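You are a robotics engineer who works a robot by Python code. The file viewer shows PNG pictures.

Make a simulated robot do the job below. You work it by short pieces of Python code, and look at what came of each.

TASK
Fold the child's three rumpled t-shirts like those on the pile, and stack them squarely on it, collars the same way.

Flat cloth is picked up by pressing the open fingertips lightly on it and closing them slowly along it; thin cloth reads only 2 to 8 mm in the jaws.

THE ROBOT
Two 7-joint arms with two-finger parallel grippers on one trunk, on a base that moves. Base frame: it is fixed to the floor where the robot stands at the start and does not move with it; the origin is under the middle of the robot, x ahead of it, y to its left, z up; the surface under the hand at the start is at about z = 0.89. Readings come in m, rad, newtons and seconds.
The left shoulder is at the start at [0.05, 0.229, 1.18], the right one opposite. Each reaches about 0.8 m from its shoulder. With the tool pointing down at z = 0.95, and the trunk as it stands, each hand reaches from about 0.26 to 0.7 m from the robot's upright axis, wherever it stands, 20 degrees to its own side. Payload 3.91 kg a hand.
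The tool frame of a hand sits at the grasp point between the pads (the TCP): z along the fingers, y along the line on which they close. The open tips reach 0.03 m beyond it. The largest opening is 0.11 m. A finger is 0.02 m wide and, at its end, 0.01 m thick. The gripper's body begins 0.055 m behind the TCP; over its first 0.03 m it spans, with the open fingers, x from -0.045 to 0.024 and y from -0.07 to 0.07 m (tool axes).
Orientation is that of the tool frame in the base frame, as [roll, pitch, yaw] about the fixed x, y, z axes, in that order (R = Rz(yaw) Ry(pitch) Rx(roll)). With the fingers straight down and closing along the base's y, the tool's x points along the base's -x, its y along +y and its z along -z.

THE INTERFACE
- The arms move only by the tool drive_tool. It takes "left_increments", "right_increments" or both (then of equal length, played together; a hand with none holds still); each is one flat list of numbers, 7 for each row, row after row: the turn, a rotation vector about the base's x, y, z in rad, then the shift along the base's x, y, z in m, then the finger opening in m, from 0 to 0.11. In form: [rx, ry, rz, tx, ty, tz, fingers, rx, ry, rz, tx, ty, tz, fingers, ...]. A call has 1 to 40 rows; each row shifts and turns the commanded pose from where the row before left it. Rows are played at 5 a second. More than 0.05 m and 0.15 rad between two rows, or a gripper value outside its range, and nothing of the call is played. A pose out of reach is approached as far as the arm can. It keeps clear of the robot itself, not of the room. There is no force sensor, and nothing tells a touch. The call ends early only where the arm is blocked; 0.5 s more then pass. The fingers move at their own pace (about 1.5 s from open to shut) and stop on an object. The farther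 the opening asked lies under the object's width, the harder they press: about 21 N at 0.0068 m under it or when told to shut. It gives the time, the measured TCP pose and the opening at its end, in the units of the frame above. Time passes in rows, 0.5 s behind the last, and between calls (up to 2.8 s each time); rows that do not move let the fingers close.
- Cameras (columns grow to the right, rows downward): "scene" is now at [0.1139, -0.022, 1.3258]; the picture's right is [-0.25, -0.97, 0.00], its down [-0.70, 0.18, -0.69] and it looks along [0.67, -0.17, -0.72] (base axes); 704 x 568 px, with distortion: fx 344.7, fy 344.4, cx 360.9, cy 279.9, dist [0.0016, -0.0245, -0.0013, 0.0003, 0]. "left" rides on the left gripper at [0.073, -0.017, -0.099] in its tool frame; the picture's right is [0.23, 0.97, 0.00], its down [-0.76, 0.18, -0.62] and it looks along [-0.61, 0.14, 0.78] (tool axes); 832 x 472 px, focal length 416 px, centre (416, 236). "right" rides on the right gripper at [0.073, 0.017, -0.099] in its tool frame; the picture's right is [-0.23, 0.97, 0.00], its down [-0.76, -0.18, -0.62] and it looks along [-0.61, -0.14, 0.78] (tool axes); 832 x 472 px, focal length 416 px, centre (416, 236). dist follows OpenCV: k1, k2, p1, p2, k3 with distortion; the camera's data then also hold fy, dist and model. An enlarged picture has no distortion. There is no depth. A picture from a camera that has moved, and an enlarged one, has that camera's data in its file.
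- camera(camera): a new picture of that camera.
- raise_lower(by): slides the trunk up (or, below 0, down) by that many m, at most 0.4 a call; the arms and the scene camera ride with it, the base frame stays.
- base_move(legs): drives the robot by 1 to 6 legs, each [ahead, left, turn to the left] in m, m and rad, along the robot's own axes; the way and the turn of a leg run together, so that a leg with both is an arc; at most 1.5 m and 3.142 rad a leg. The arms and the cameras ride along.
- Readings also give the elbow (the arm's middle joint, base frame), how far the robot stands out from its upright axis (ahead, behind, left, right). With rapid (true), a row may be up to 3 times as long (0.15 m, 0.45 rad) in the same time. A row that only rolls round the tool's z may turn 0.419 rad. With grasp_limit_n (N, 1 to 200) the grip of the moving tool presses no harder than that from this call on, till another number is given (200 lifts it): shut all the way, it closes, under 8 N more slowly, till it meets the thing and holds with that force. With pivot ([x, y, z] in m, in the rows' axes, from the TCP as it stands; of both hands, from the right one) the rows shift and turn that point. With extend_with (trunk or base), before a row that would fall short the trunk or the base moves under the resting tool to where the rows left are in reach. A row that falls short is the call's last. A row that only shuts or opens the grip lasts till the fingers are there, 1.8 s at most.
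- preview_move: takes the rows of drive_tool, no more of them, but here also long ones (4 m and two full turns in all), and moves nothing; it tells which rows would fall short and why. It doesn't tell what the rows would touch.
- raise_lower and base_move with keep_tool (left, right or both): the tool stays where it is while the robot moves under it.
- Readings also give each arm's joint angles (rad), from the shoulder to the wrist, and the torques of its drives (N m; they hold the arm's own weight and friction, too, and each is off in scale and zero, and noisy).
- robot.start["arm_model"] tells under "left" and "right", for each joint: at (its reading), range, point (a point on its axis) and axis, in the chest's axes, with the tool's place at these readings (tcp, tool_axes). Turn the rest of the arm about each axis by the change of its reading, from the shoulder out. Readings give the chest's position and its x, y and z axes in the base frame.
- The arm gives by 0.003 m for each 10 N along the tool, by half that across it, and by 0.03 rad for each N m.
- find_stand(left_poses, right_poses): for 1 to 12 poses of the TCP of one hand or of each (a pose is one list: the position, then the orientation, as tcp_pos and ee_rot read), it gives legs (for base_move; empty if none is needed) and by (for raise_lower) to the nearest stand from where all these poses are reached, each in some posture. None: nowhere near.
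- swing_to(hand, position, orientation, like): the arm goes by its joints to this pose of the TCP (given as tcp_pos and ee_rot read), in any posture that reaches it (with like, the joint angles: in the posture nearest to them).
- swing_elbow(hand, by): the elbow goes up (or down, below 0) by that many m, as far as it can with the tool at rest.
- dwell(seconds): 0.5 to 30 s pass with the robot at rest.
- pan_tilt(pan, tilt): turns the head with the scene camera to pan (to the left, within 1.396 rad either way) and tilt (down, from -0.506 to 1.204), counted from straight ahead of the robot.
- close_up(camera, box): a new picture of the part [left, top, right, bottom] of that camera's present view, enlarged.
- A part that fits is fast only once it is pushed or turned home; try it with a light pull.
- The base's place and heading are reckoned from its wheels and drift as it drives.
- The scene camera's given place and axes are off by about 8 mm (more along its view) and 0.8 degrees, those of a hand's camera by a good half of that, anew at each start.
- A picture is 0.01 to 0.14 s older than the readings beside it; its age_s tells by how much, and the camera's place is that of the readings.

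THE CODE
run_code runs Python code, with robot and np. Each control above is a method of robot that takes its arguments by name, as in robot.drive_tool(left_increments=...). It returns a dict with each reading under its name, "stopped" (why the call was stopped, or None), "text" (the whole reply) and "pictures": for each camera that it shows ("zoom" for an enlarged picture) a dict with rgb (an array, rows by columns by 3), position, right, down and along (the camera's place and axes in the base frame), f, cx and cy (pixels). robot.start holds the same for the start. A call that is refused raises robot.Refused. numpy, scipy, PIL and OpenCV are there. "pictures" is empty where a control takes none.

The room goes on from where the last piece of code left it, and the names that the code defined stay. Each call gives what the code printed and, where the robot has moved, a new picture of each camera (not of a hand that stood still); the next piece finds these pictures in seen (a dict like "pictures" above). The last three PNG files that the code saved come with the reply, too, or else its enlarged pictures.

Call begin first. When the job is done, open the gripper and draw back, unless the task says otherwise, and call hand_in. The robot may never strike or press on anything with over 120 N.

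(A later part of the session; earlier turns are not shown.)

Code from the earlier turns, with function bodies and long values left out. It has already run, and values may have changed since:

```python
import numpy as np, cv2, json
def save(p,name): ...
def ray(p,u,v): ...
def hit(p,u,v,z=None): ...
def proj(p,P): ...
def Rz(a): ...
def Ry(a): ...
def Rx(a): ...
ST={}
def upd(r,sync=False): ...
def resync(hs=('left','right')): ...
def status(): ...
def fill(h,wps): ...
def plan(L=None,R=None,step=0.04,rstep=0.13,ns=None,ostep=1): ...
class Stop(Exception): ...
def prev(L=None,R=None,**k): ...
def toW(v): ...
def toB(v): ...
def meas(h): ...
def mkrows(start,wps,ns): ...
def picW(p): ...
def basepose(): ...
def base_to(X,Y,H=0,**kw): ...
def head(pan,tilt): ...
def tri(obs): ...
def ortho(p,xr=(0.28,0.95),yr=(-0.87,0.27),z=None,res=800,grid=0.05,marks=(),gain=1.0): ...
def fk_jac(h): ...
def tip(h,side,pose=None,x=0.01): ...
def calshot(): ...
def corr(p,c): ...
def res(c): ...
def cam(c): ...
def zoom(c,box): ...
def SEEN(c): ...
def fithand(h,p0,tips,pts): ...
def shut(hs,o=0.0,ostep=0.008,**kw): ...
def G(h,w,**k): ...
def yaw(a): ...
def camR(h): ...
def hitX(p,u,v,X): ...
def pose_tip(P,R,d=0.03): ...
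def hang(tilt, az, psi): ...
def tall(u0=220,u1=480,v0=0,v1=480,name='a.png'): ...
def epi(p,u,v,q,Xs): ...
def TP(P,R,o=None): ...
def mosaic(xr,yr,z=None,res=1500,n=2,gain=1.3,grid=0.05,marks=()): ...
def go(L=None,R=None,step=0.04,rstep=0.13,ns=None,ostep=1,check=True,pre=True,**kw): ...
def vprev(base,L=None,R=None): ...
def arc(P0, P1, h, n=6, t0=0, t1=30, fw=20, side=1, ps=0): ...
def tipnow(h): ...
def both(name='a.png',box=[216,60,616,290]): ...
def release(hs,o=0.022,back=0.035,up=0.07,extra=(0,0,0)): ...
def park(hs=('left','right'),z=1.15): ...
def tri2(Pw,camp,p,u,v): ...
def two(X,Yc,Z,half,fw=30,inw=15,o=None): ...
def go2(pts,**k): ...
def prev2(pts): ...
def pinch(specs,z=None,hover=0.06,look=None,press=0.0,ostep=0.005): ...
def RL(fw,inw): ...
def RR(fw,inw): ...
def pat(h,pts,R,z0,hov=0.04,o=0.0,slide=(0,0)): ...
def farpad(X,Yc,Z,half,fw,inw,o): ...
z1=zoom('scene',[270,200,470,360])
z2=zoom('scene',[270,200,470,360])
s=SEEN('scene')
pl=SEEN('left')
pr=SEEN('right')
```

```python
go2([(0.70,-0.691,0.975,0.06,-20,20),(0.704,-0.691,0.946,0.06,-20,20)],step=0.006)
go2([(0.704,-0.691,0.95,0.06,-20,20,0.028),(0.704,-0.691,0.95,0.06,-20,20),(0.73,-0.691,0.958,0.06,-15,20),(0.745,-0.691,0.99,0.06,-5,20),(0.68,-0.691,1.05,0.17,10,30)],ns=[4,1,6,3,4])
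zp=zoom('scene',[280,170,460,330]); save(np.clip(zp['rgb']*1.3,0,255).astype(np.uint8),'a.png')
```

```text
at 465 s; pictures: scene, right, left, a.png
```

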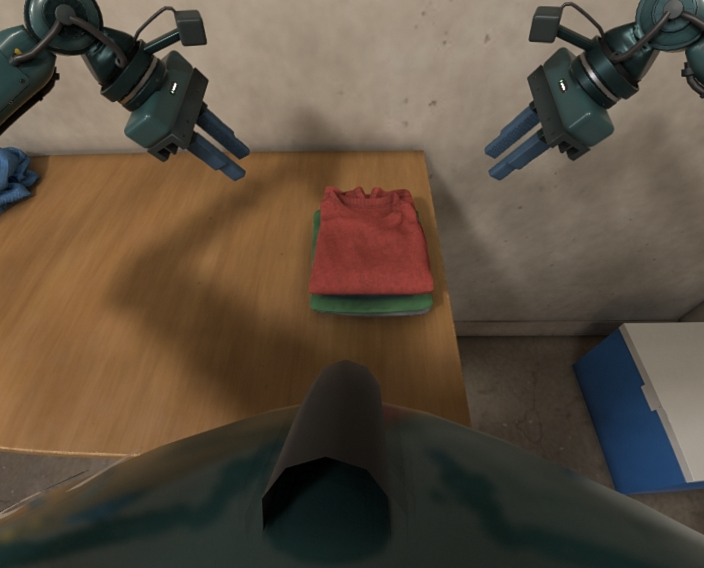

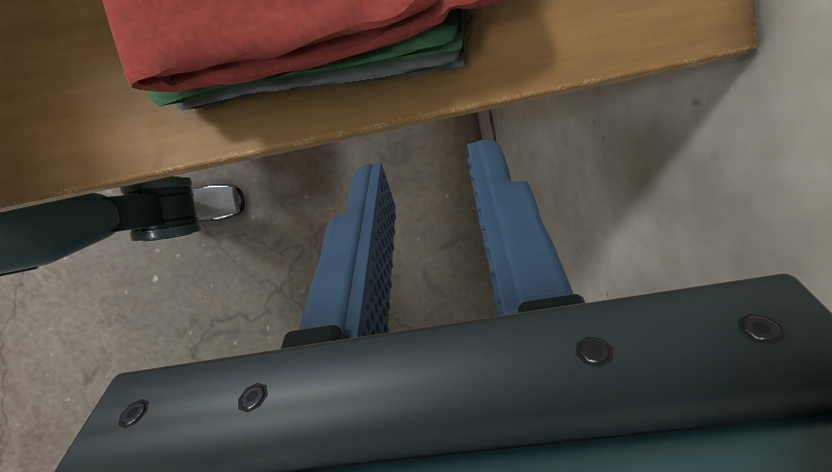

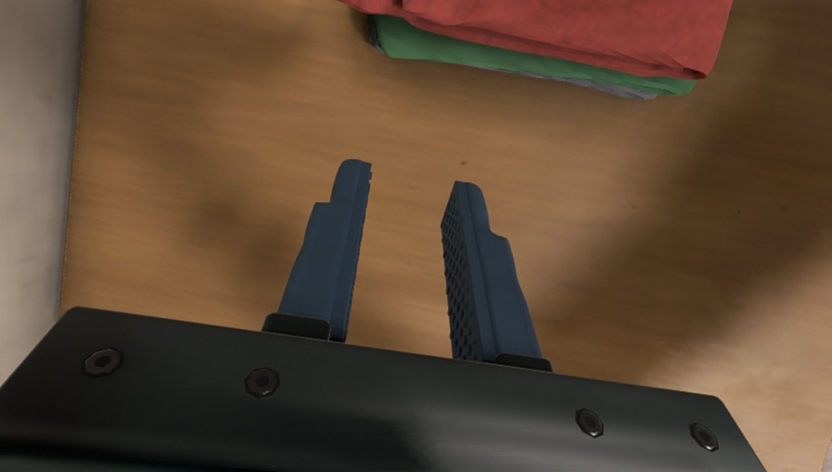

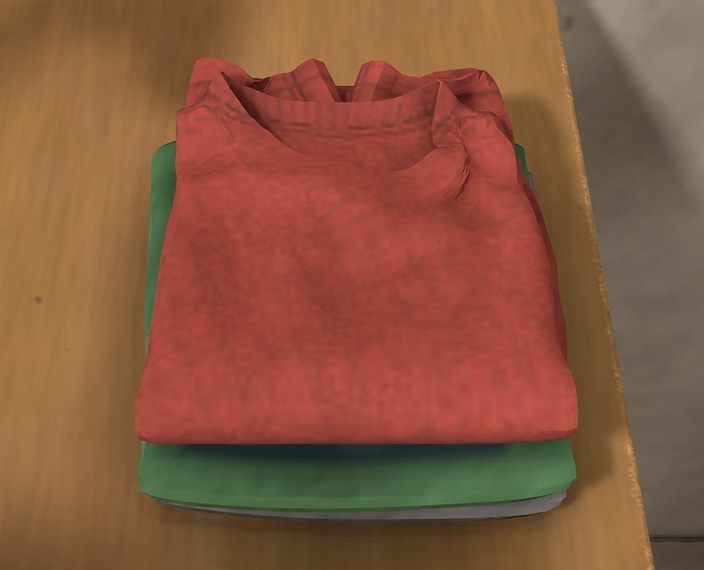

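```python
go(L=[TP([0.64,-0.50,0.98],Rx(-75)@yaw(90),0.11)],R=[TP([0.66,-0.70,1.10],yaw(0),0.11)])
pl=cam('left'); pr=cam('right')
save(ortho(pr,(0.48,0.8),(-0.84,-0.55),z=0.95,res=2200,gain=1.3),'a.png')
```

```text
at 468 s; pictures: scene, right, left, a.png
```

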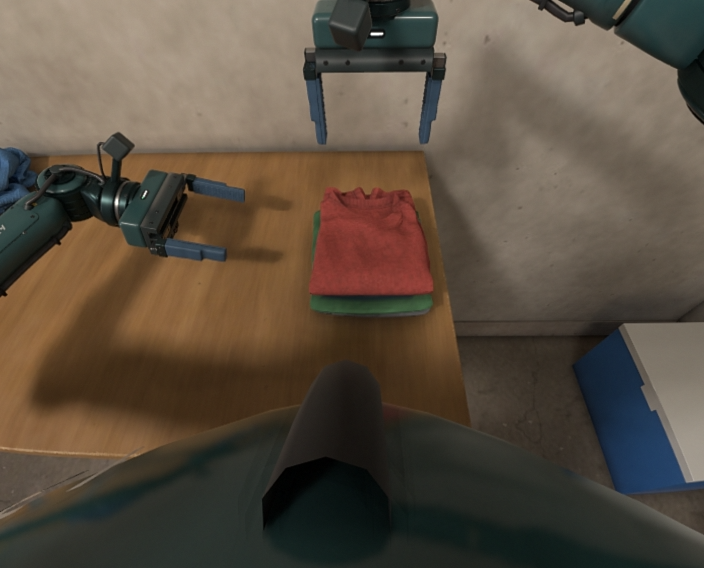

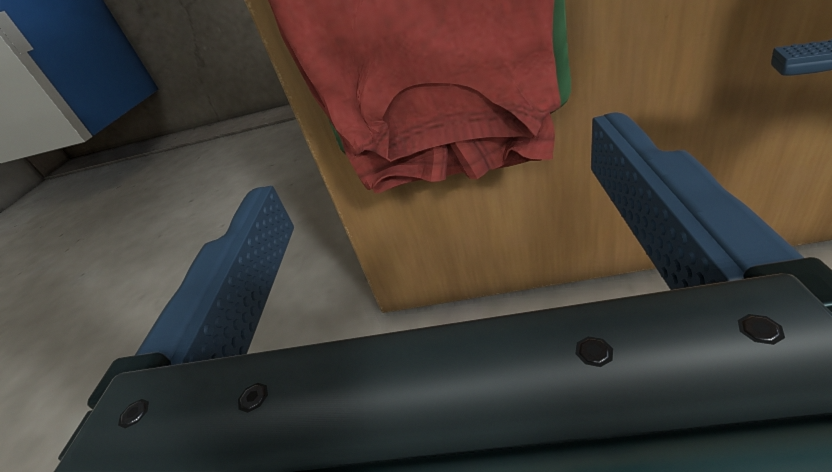

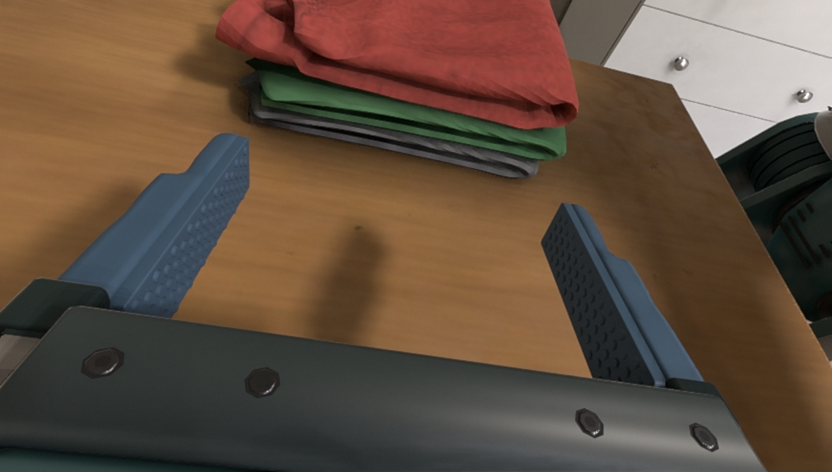

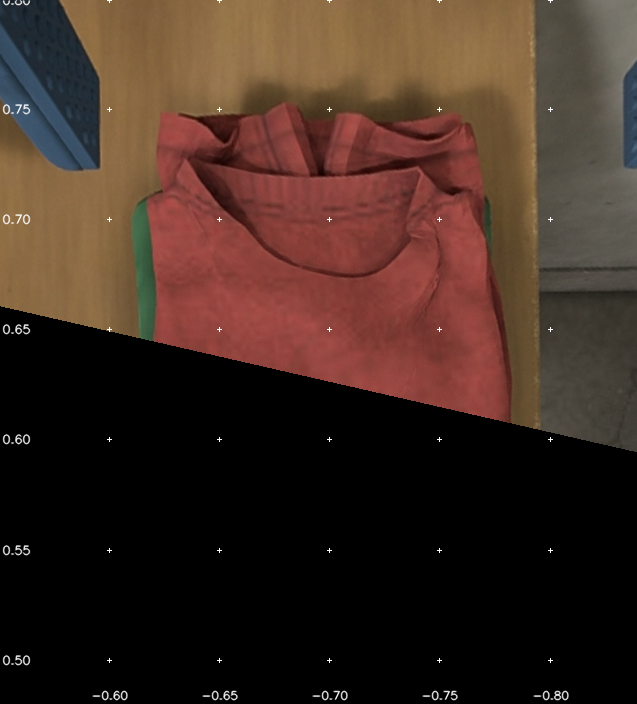

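```python
go(L=[TP([0.71,-0.565,0.97],Rx(-80)@yaw(90),0.11)],R=[TP([0.69,-0.85,1.08],hang(30,90,-60),0.11),TP([0.71,-0.83,0.97],Rx(80)@yaw(-90),0.11)],ns=None) if False else None
G('right',[TP([0.69,-0.85,1.08],hang(30,90,-60),0.11),TP([0.71,-0.83,0.97],Rx(80)@yaw(-90),0.11)])
G('left',[TP([0.71,-0.565,0.97],Rx(-80)@yaw(90),0.11)])
zl=zoom('left',[230,0,630,226]); zr=zoom('right',[230,0,630,226]); zp=zoom('scene',[310,170,430,266])
save(np.clip(np.vstack([zl['rgb'],zr['rgb']])*1.4,0,255).astype(np.uint8),'a.png'); save(np.clip(zp['rgb']*1.4,0,255).astype(np.uint8),'b.png')
```

```text
at 473 s; pictures: scene, right, left, a.png, b.png
```

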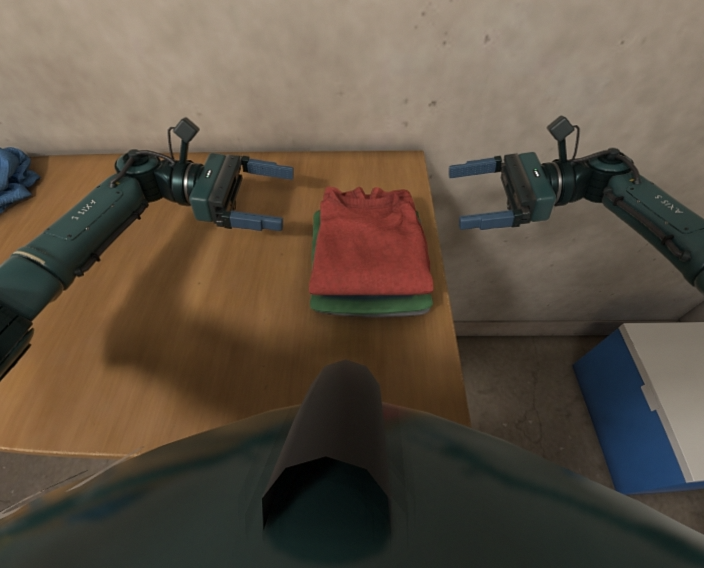

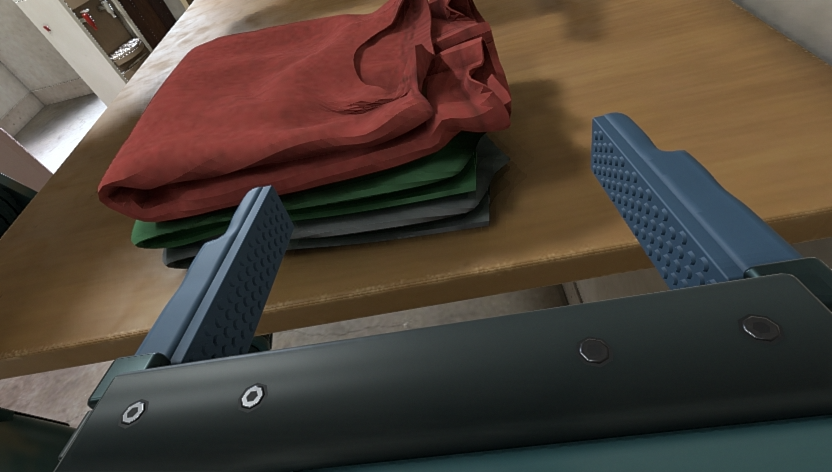

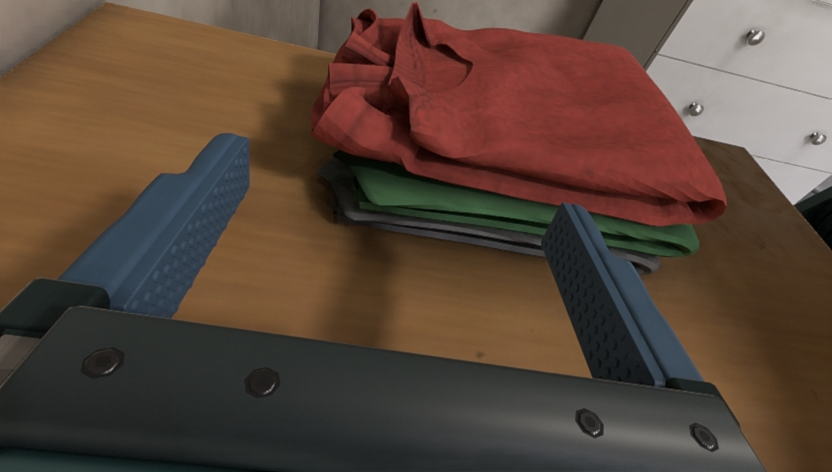

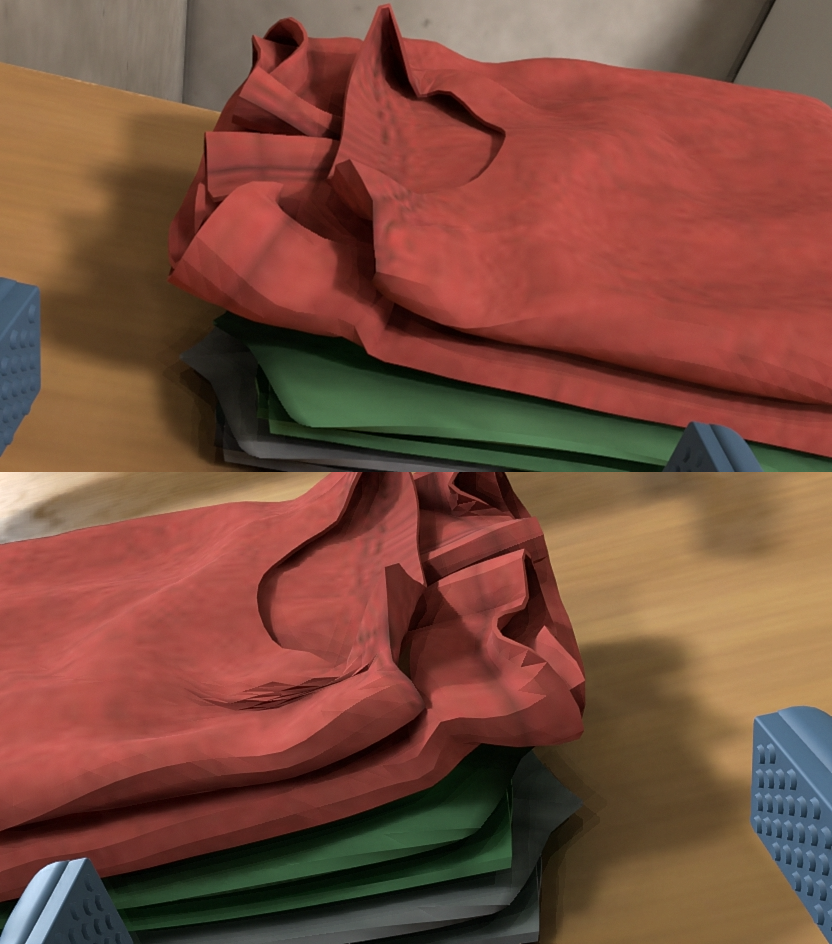

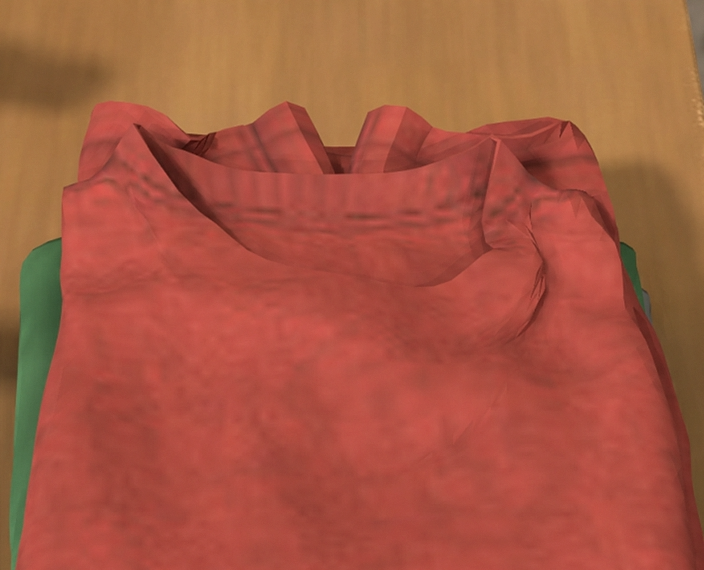

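```python
print('peakL',tri([(zp,135,123),(zl,342,162)]))
print('peakR',tri([(zp,497,138),(zr,388,93),(zl,385,5)]))
print('shL',tri([(zp,63,187),(zl,376,280)]))
print('shR',tri([(zp,590,192),(zr,425,232)]))
print('hemL',tri([(zp,93,105),(zl,172,272)]))
print('flapL',tri([(zp,290,101),(zl,206,132)]))
print('flapR',tri([(zp,385,105),(zr,524,78),(zl,256,66)]))
print('neck',tri([(zp,420,286),(zr,259,115),(zl,503,135)]))
```

```text
peakL (array([ 0.7169, -0.6384,  0.9742]), [0.0002, 0.0002])
peakR (array([ 0.7108, -0.7372,  0.9736]), [0.0009, 0.0009, 0.0005])
shL (array([ 0.7056, -0.618 ,  0.9607]), [0.0007, 0.0007])
shR (array([ 0.713, -0.765,  0.953]), [0.0007, 0.0007])
hemL (array([ 0.7504, -0.6214,  0.9507]), [0.0022, 0.0022])
flapL (array([ 0.7526, -0.6798,  0.9523]), [0.0006, 0.0006])
flapR (array([ 0.7444, -0.7087,  0.9577]), [0.0013, 0.0016, 0.0013])
neck (array([ 0.6714, -0.712 ,  0.9595]), [0.0043, 0.0054, 0.0042])
at 473 s; pictures: none, as the robot has not moved
```

```python
go(L=[TP([0.70,-0.58,1.03],RL(0,45),0.03),TP([0.716,-0.637,1.0],RL(0,24),0.03)],R=[TP([0.70,-0.80,1.03],RR(0,45),0.03),TP([0.712,-0.740,1.0],RR(0,24),0.03)],step=[0.04,0.015])
go(L=[TP([0.714,-0.637,0.959],RL(0,24))],R=[TP([0.711,-0.740,0.959],RR(0,24))],step=0.008)
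both(box=[216,30,616,256])
shut(['left','right'],ostep=0.005)
go(L=[TP([0.716,-0.638,0.985],RL(0,24))],R=[TP([0.713,-0.740,0.985],RR(0,24))],step=0.006)
save(np.clip(zoom('scene',[290,150,450,320])['rgb']*1.3,0,255).astype(np.uint8),'b.png')
```

```text
open [0.002, 0.0022]
at 482 s; pictures: scene, right, left, a.png, b.png
```

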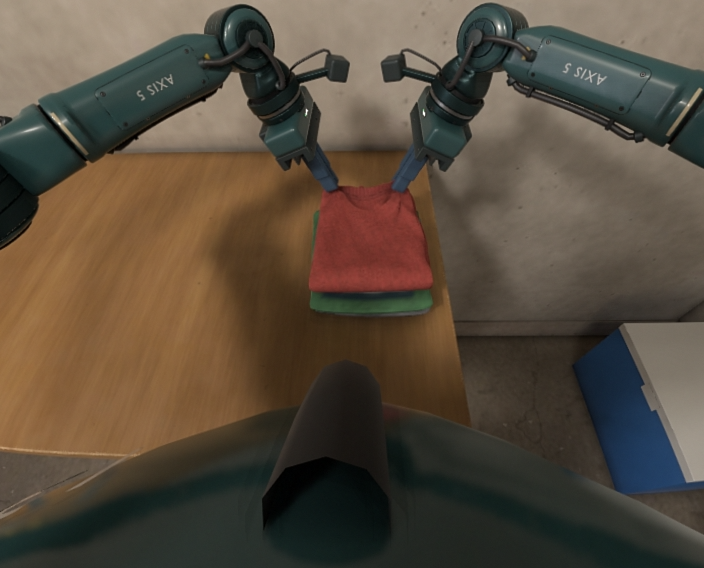

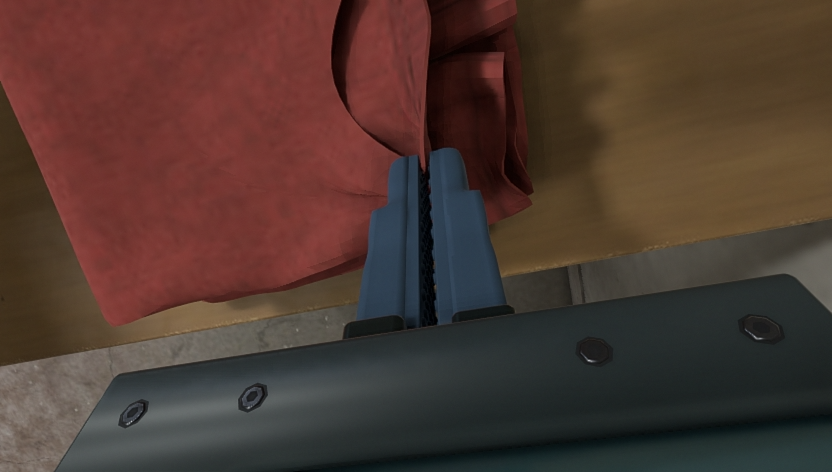

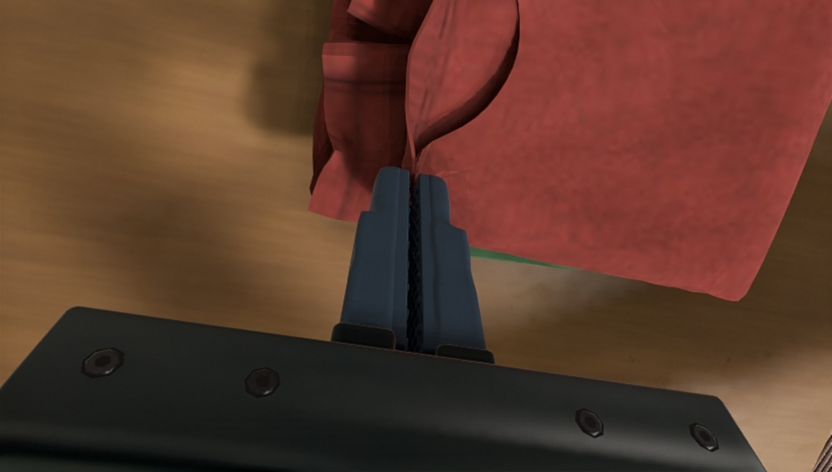

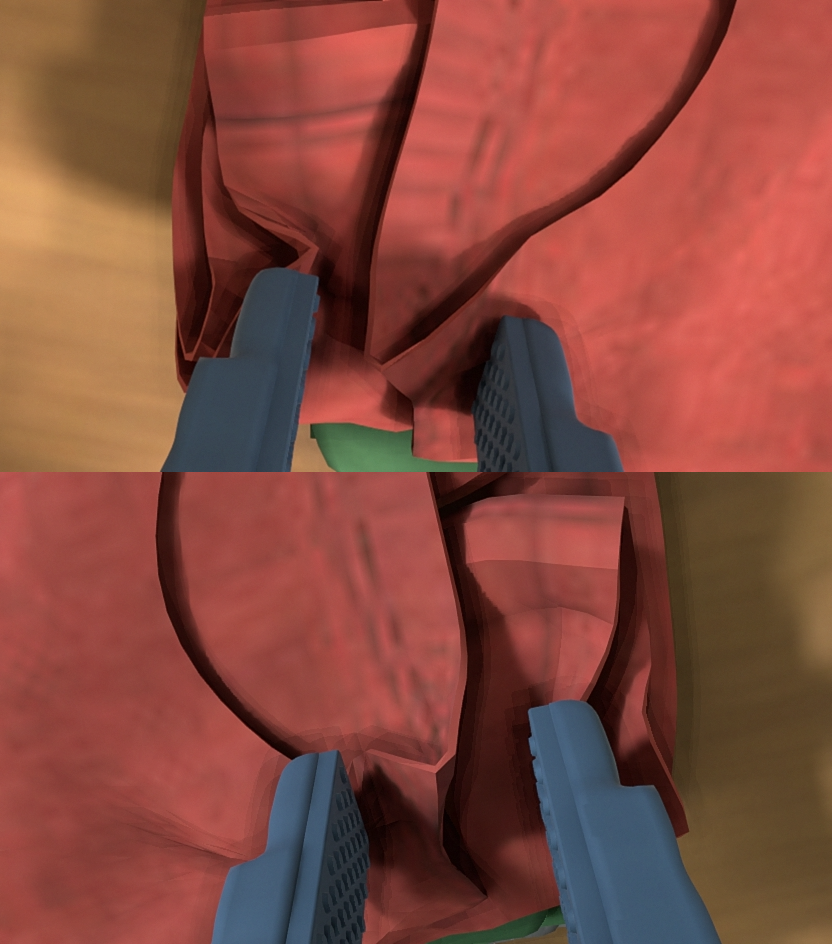

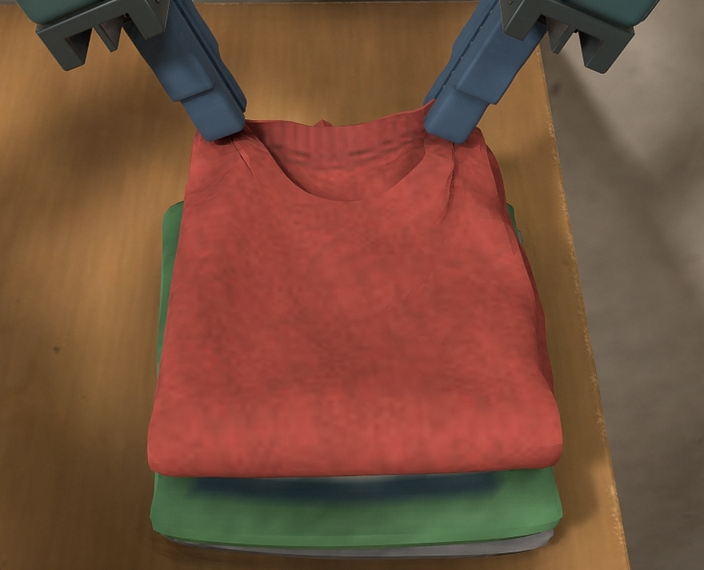

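```python
pl=SEEN('left'); pr=SEEN('right')
print('hem',hit(pl,322,42,z=0.952),hit(pr,503,52,z=0.957),'near',hit(pl,738,299,z=0.953),hit(pr,115,325,z=0.953))
go(L=[TP([0.737,-0.640,0.99],RL(0,24))],R=[TP([0.737,-0.742,0.99],RR(0,24))],step=0.004)
```

```text
hem [ 0.7549 -0.6873  0.952 ] [ 0.7461 -0.7015  0.957 ] near [ 0.5377 -0.617   0.953 ] [ 0.5406 -0.7826  0.953 ]
at 484 s; pictures: scene, right, left
```

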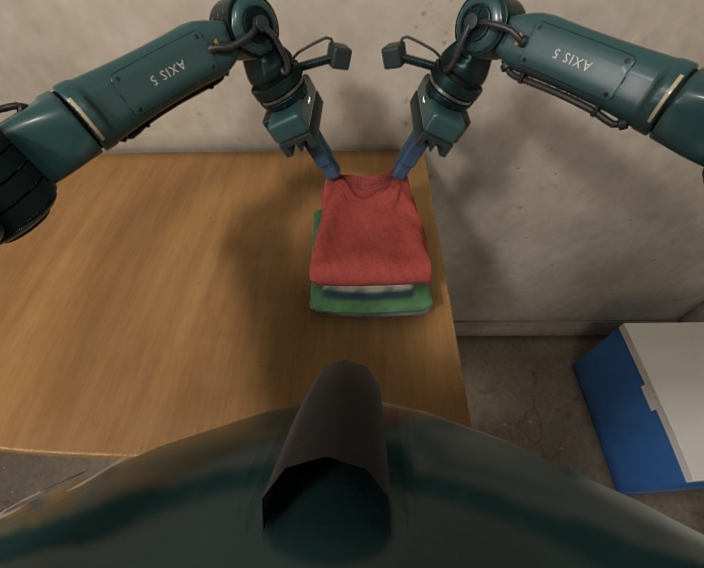

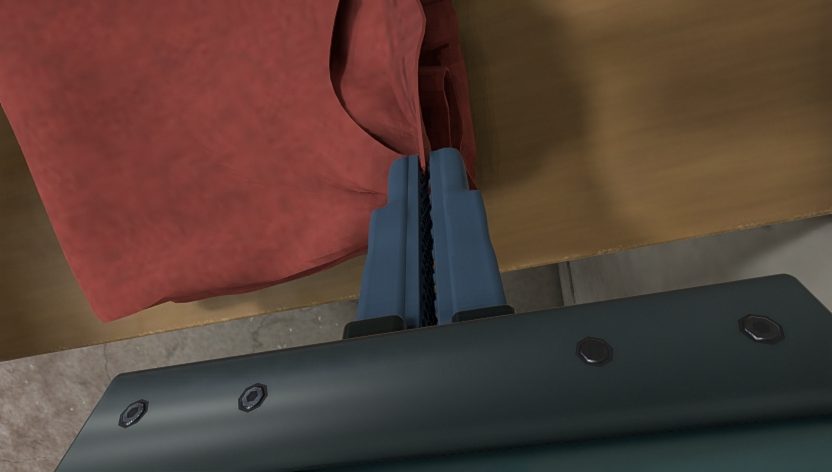

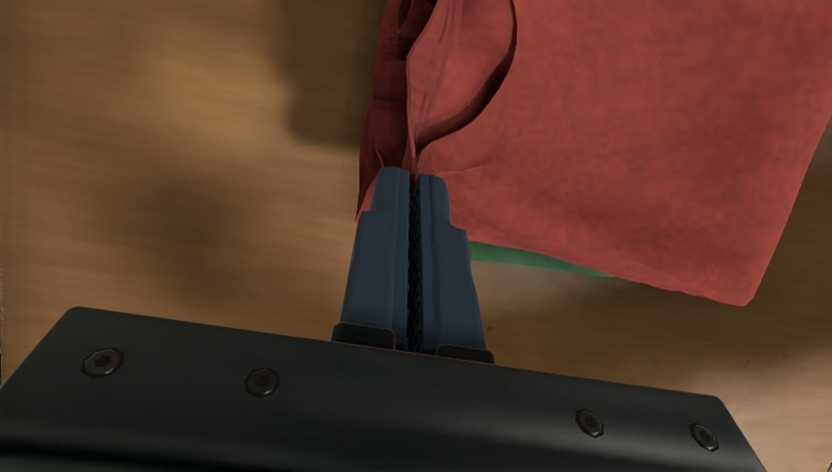

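```python
pl=SEEN('left'); pr=SEEN('right')
print('hem',hit(pl,374,70,z=0.945),hit(pr,444,68,z=0.955),'near',hit(pl,745,305,z=0.953),hit(pr,106,321,z=0.953))
go(L=[TP([0.748,-0.640,0.975],RL(0,24)),TP([0.75,-0.640,0.958],RL(0,24))],R=[TP([0.748,-0.742,0.975],RR(0,24)),TP([0.75,-0.742,0.958],RR(0,24))],step=0.004)
go(L=[(None,None,0.016),(None,None,0.016),TP([0.765,-0.640,0.962],RL(3,24)),TP([0.765,-0.63,1.0],RL(5,24)),TP([0.66,-0.52,1.03],RL(0,50),0.11),TP([0.64,-0.51,0.97],RL(0,80))],
   R=[(None,None,0.016),(None,None,0.016),TP([0.765,-0.742,0.962],RR(3,24)),TP([0.765,-0.75,1.0],RR(5,24)),TP([0.66,-0.76,1.1],hang(10,90,-40),0.11),TP([0.61,-0.70,1.14],yaw(0))],ns=[3,1,4,3,0,0])
pr=cam('right'); save(ortho(pr,(0.48,0.8),(-0.84,-0.55),z=0.95,res=2200,gain=1.3),'a.png')
```

```text
hem [ 0.7549 -0.6864  0.945 ] [ 0.7477 -0.7029  0.955 ] near [ 0.5482 -0.616   0.953 ] [ 0.5561 -0.783   0.953 ]
at 493 s; pictures: scene, right, left, a.png
```

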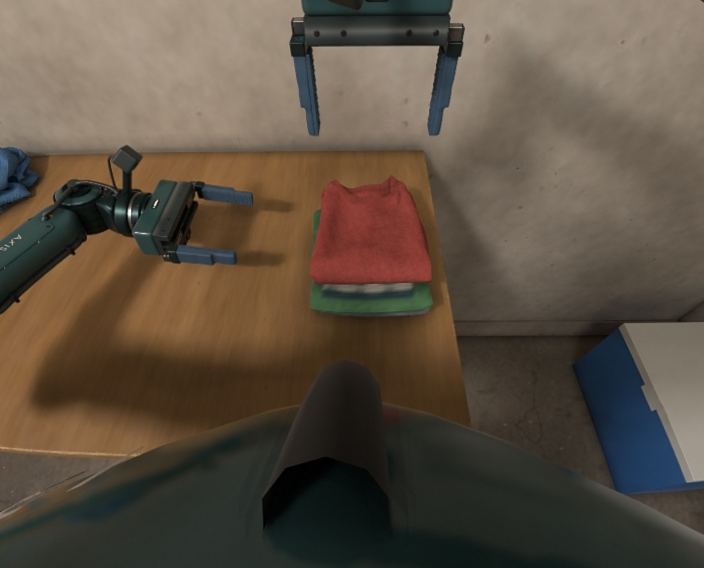

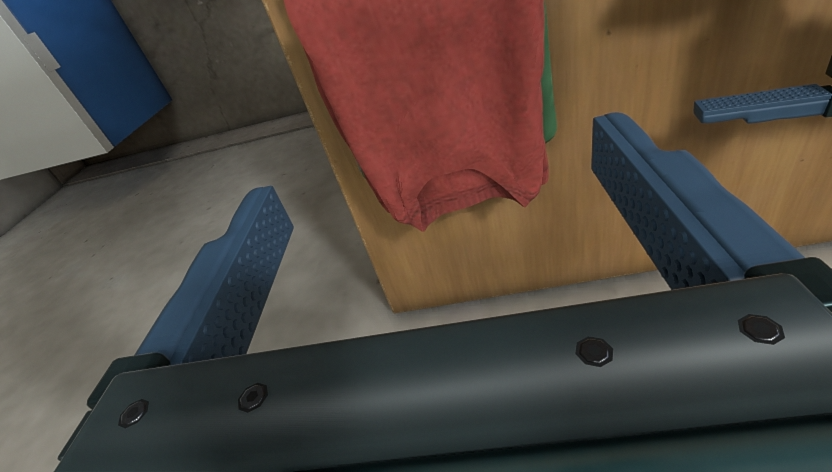

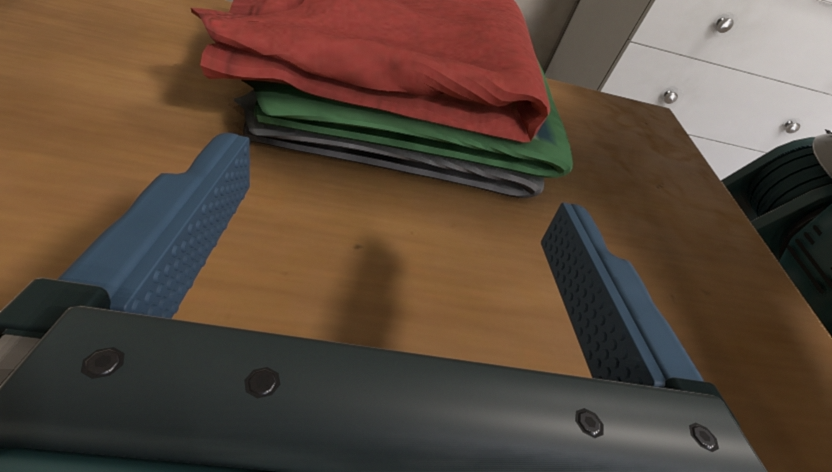

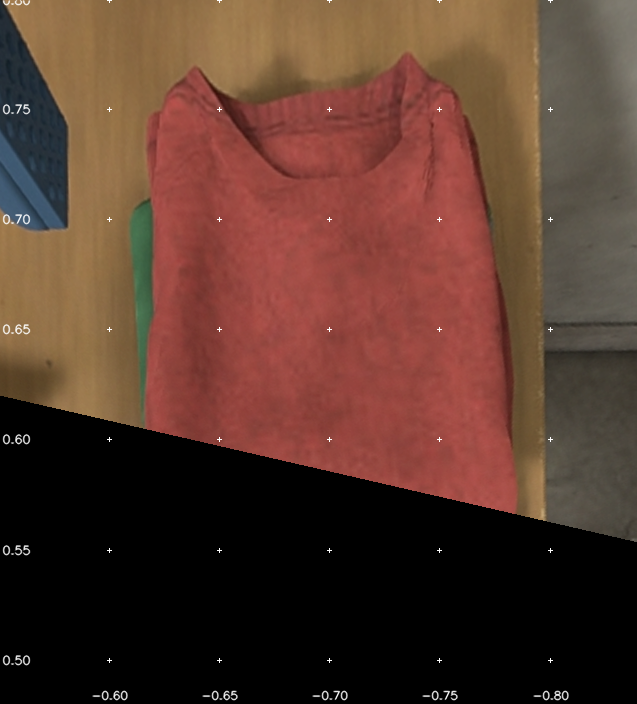

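```python
go(L=[TP([0.55,-0.56,0.975],RL(0,80))],R=[TP([0.58,-0.85,1.08],hang(30,90,-60),0.11)])
G('right',[TP([0.55,-0.84,0.975],RR(0,80),0.11)])
zl=zoom('left',[230,0,630,226]); zr=zoom('right',[230,0,630,226]); zp=zoom('scene',[300,240,440,330])
save(np.clip(np.vstack([zl['rgb'],zr['rgb']])*1.4,0,255).astype(np.uint8),'a.png'); save(np.clip(zp['rgb']*1.4,0,255).astype(np.uint8),'b.png')
```

```text
at 498 s; pictures: scene, right, left, a.png, b.png
```

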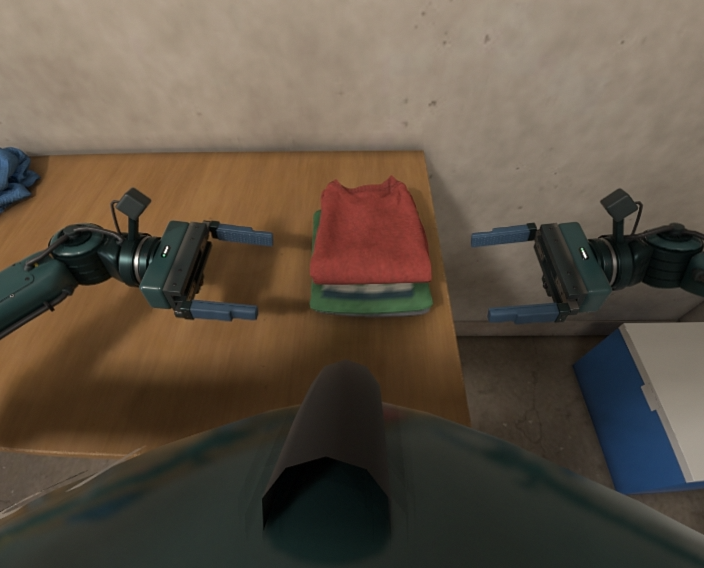

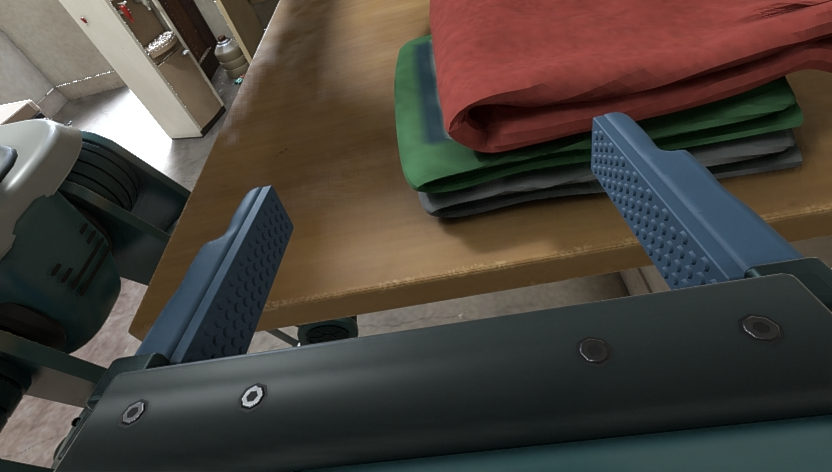

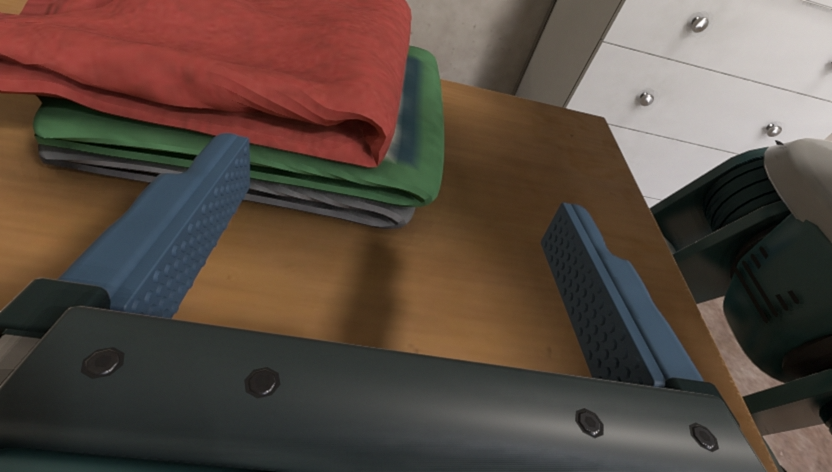

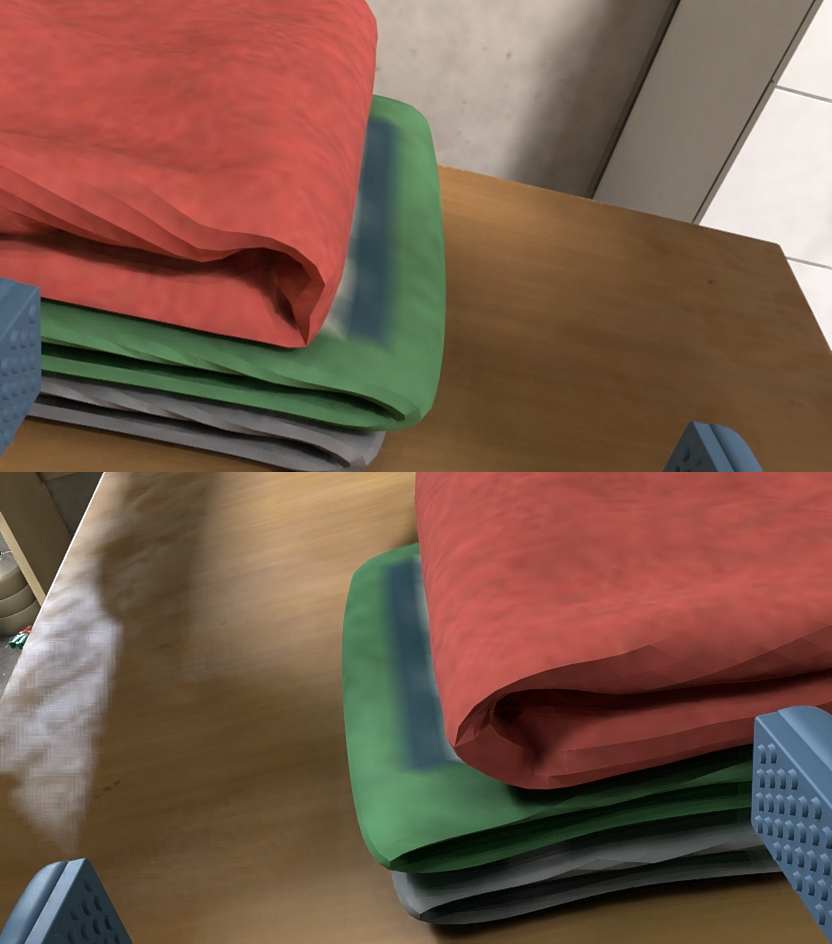

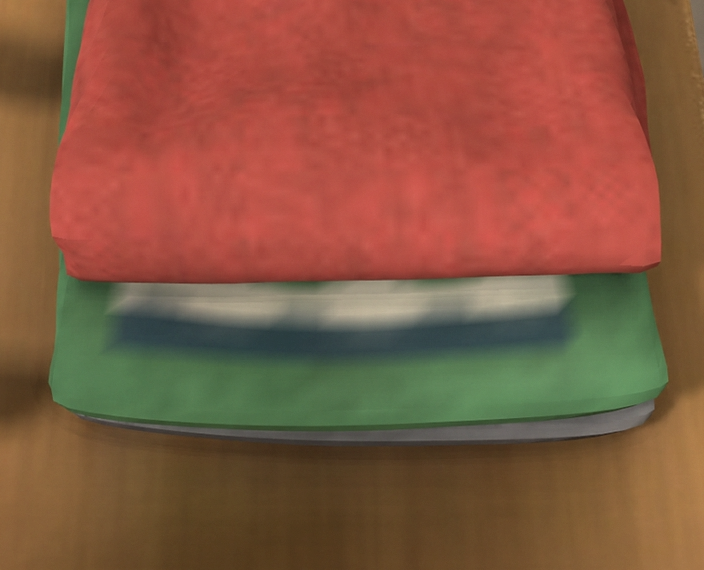

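```python
print('stripeL',tri([(zp,108,348),(zl,386,344),(zr,383,94)]))
print('stripeR',tri([(zp,570,344),(zl,400,123),(zr,408,297)]))
print('redL bot',tri([(zp,70,274),(zl,305,346)]),'redL top',tri([(zp,52,234),(zl,305,258)]))
print('redR apex',tri([(zp,660,263),(zr,456,272)]))
print('greenL',tri([(zp,52,392),(zl,418,420)]),'greenR',tri([(zp,667,382),(zr,388,393)]))
for v in (150,200,250): print(hitX(zr,410,v,0.548))
```

```text
stripeL (array([ 0.5403, -0.6316,  0.9313]), [0.0013, 0.0015, 0.0015])
stripeR (array([ 0.542 , -0.7591,  0.9315]), [0.0003, 0.0012, 0.0009])
redL bot (array([ 0.5605, -0.6184,  0.9377]), [0.0001, 0.0001]) redL top (array([ 0.5617, -0.6173,  0.9603]), [0.0032, 0.0032])
redR apex (array([ 0.5566, -0.7825,  0.9516]), [0.0006, 0.0006])
greenL (array([ 0.529 , -0.6148,  0.9249]), [0.0003, 0.0003]) greenR (array([ 0.5347, -0.7867,  0.924 ]), [0.0002, 0.0002])
[ 0.548  -0.6671  0.9247]
[ 0.548  -0.7366  0.9461]
[ 0.548  -0.7821  0.9601]
at 498 s; pictures: none, as the robot has not moved
```

```python
Yc=-0.70
go2([farpad(0.585,Yc,1.04,0.11,15,40,0.05),farpad(0.585,Yc,1.0,0.06,25,20,0.05)],step=[0.04,0.02])
go2([farpad(0.585,Yc,0.963,0.06,25,20,0.05)],step=0.008)
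both(box=[216,30,616,256])
go2([farpad(0.585,Yc,0.945,0.06,25,20,0.008),farpad(0.585,Yc,0.945,0.06,25,20,0.008)[:6]+(0.0,)],ostep=0.004,ns=[0,2]); shut(['left','right'])
go2([(0.580,Yc,0.962,0.06,25,20)],step=0.005)
save(np.clip(zoom('scene',[290,170,450,330])['rgb']*1.3,0,255).astype(np.uint8),'b.png')
```

```text
open [0.0097, 0.0072]
at 507 s; pictures: scene, right, left, a.png, b.png
```

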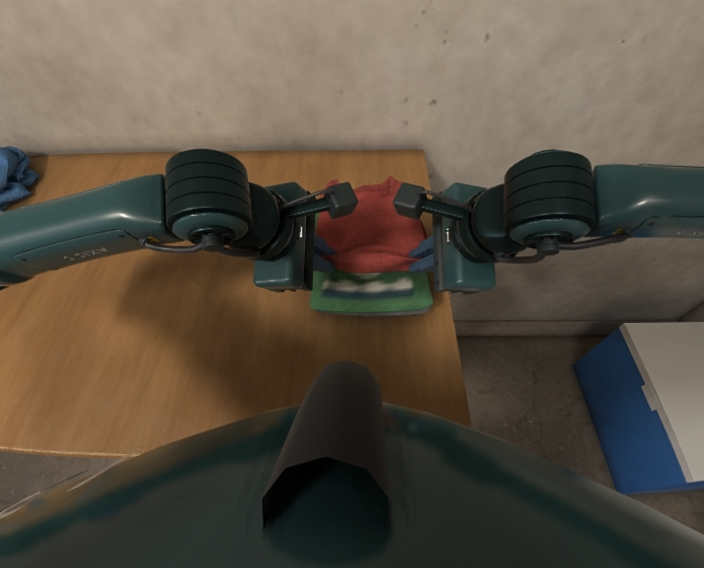

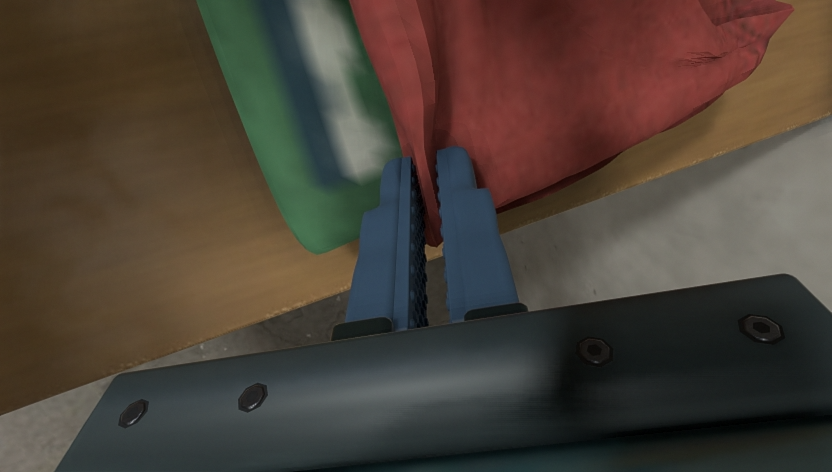

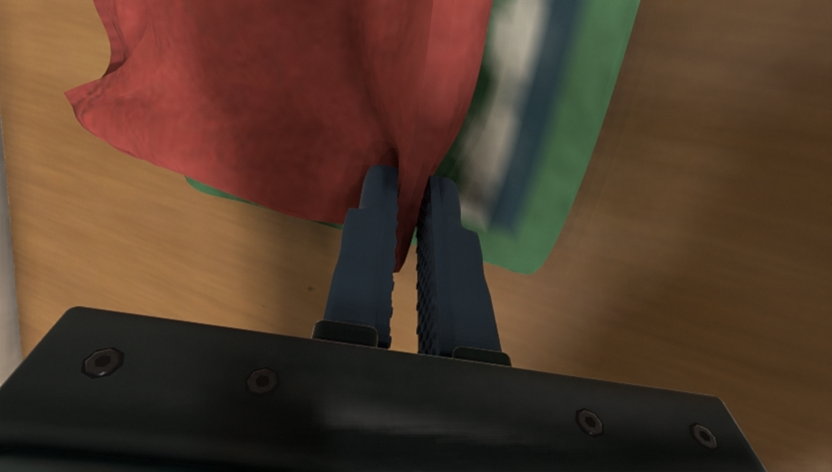

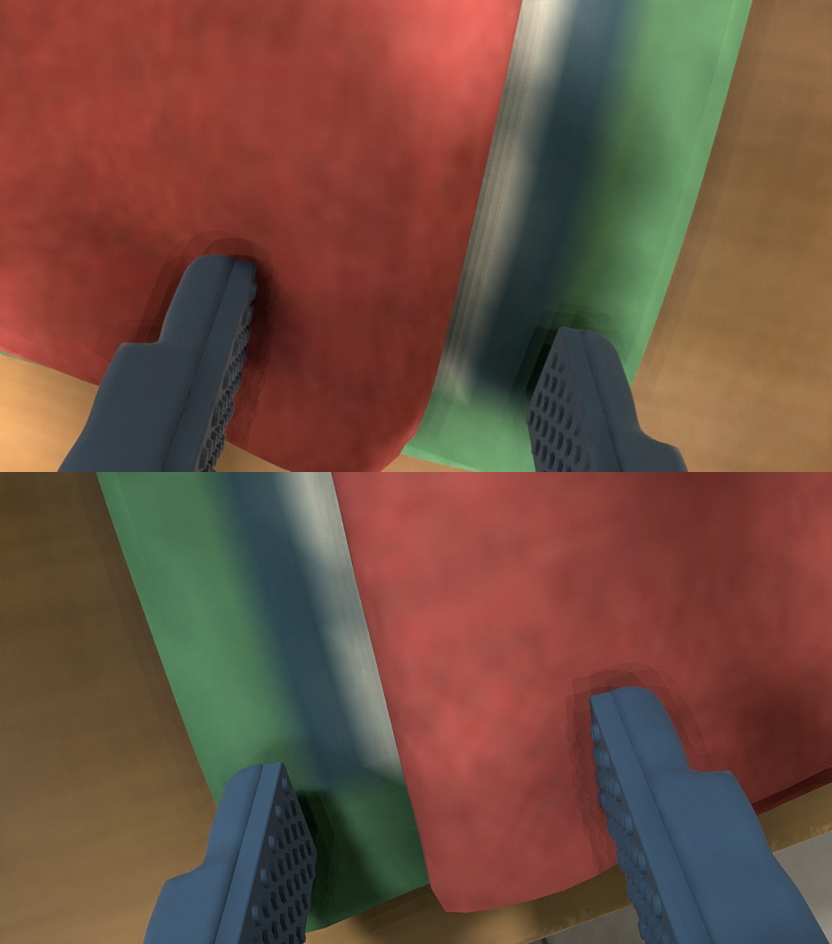

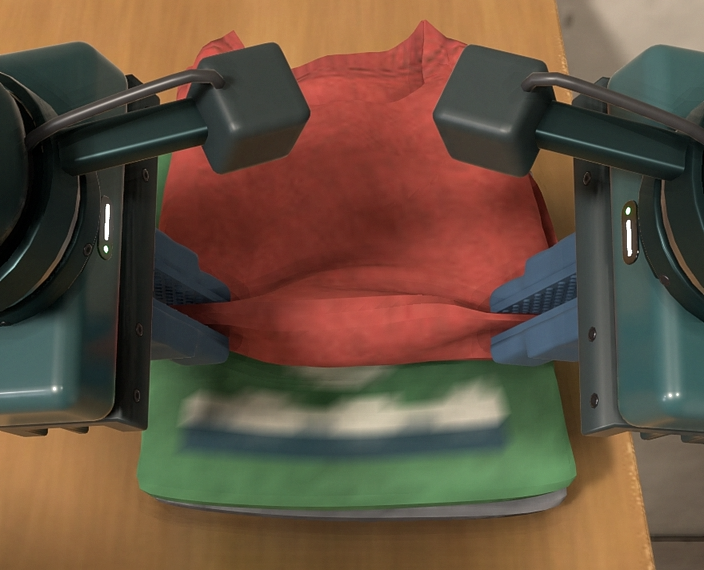

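```python
pl=SEEN('left'); pr=SEEN('right'); print(hit(pl,65,94,z=0.962),hit(pr,793,7,z=0.962))
go2([(0.556,Yc,0.962,0.06,28,20),(0.549,Yc,0.947,0.06,32,20)],step=0.004)
both(box=[0,0,832,472])
go2([(0.549,Yc,0.952,0.06,32,20,0.022),(0.549,Yc,0.952,0.06,32,20),(0.52,Yc,0.955,0.06,30,20),(0.51,Yc,1.0,0.06,20,20)],ns=[4,1,6,3])
go(L=[TP([0.56,-0.56,1.03],RL(0,50),0.11),TP([0.63,-0.51,0.97],RL(0,80))],R=[TP([0.53,-0.76,1.08],hang(10,90,-60),0.11),TP([0.56,-0.70,1.16],yaw(0))])
pr=cam('right'); save(ortho(pr,(0.48,0.8),(-0.84,-0.55),z=0.95,res=2200,gain=1.3),'a.png')
```

```text
[ 0.7538 -0.6422  0.962 ] [ 0.765  -0.7321  0.962 ]
at 517 s; pictures: scene, right, left, a.png
```

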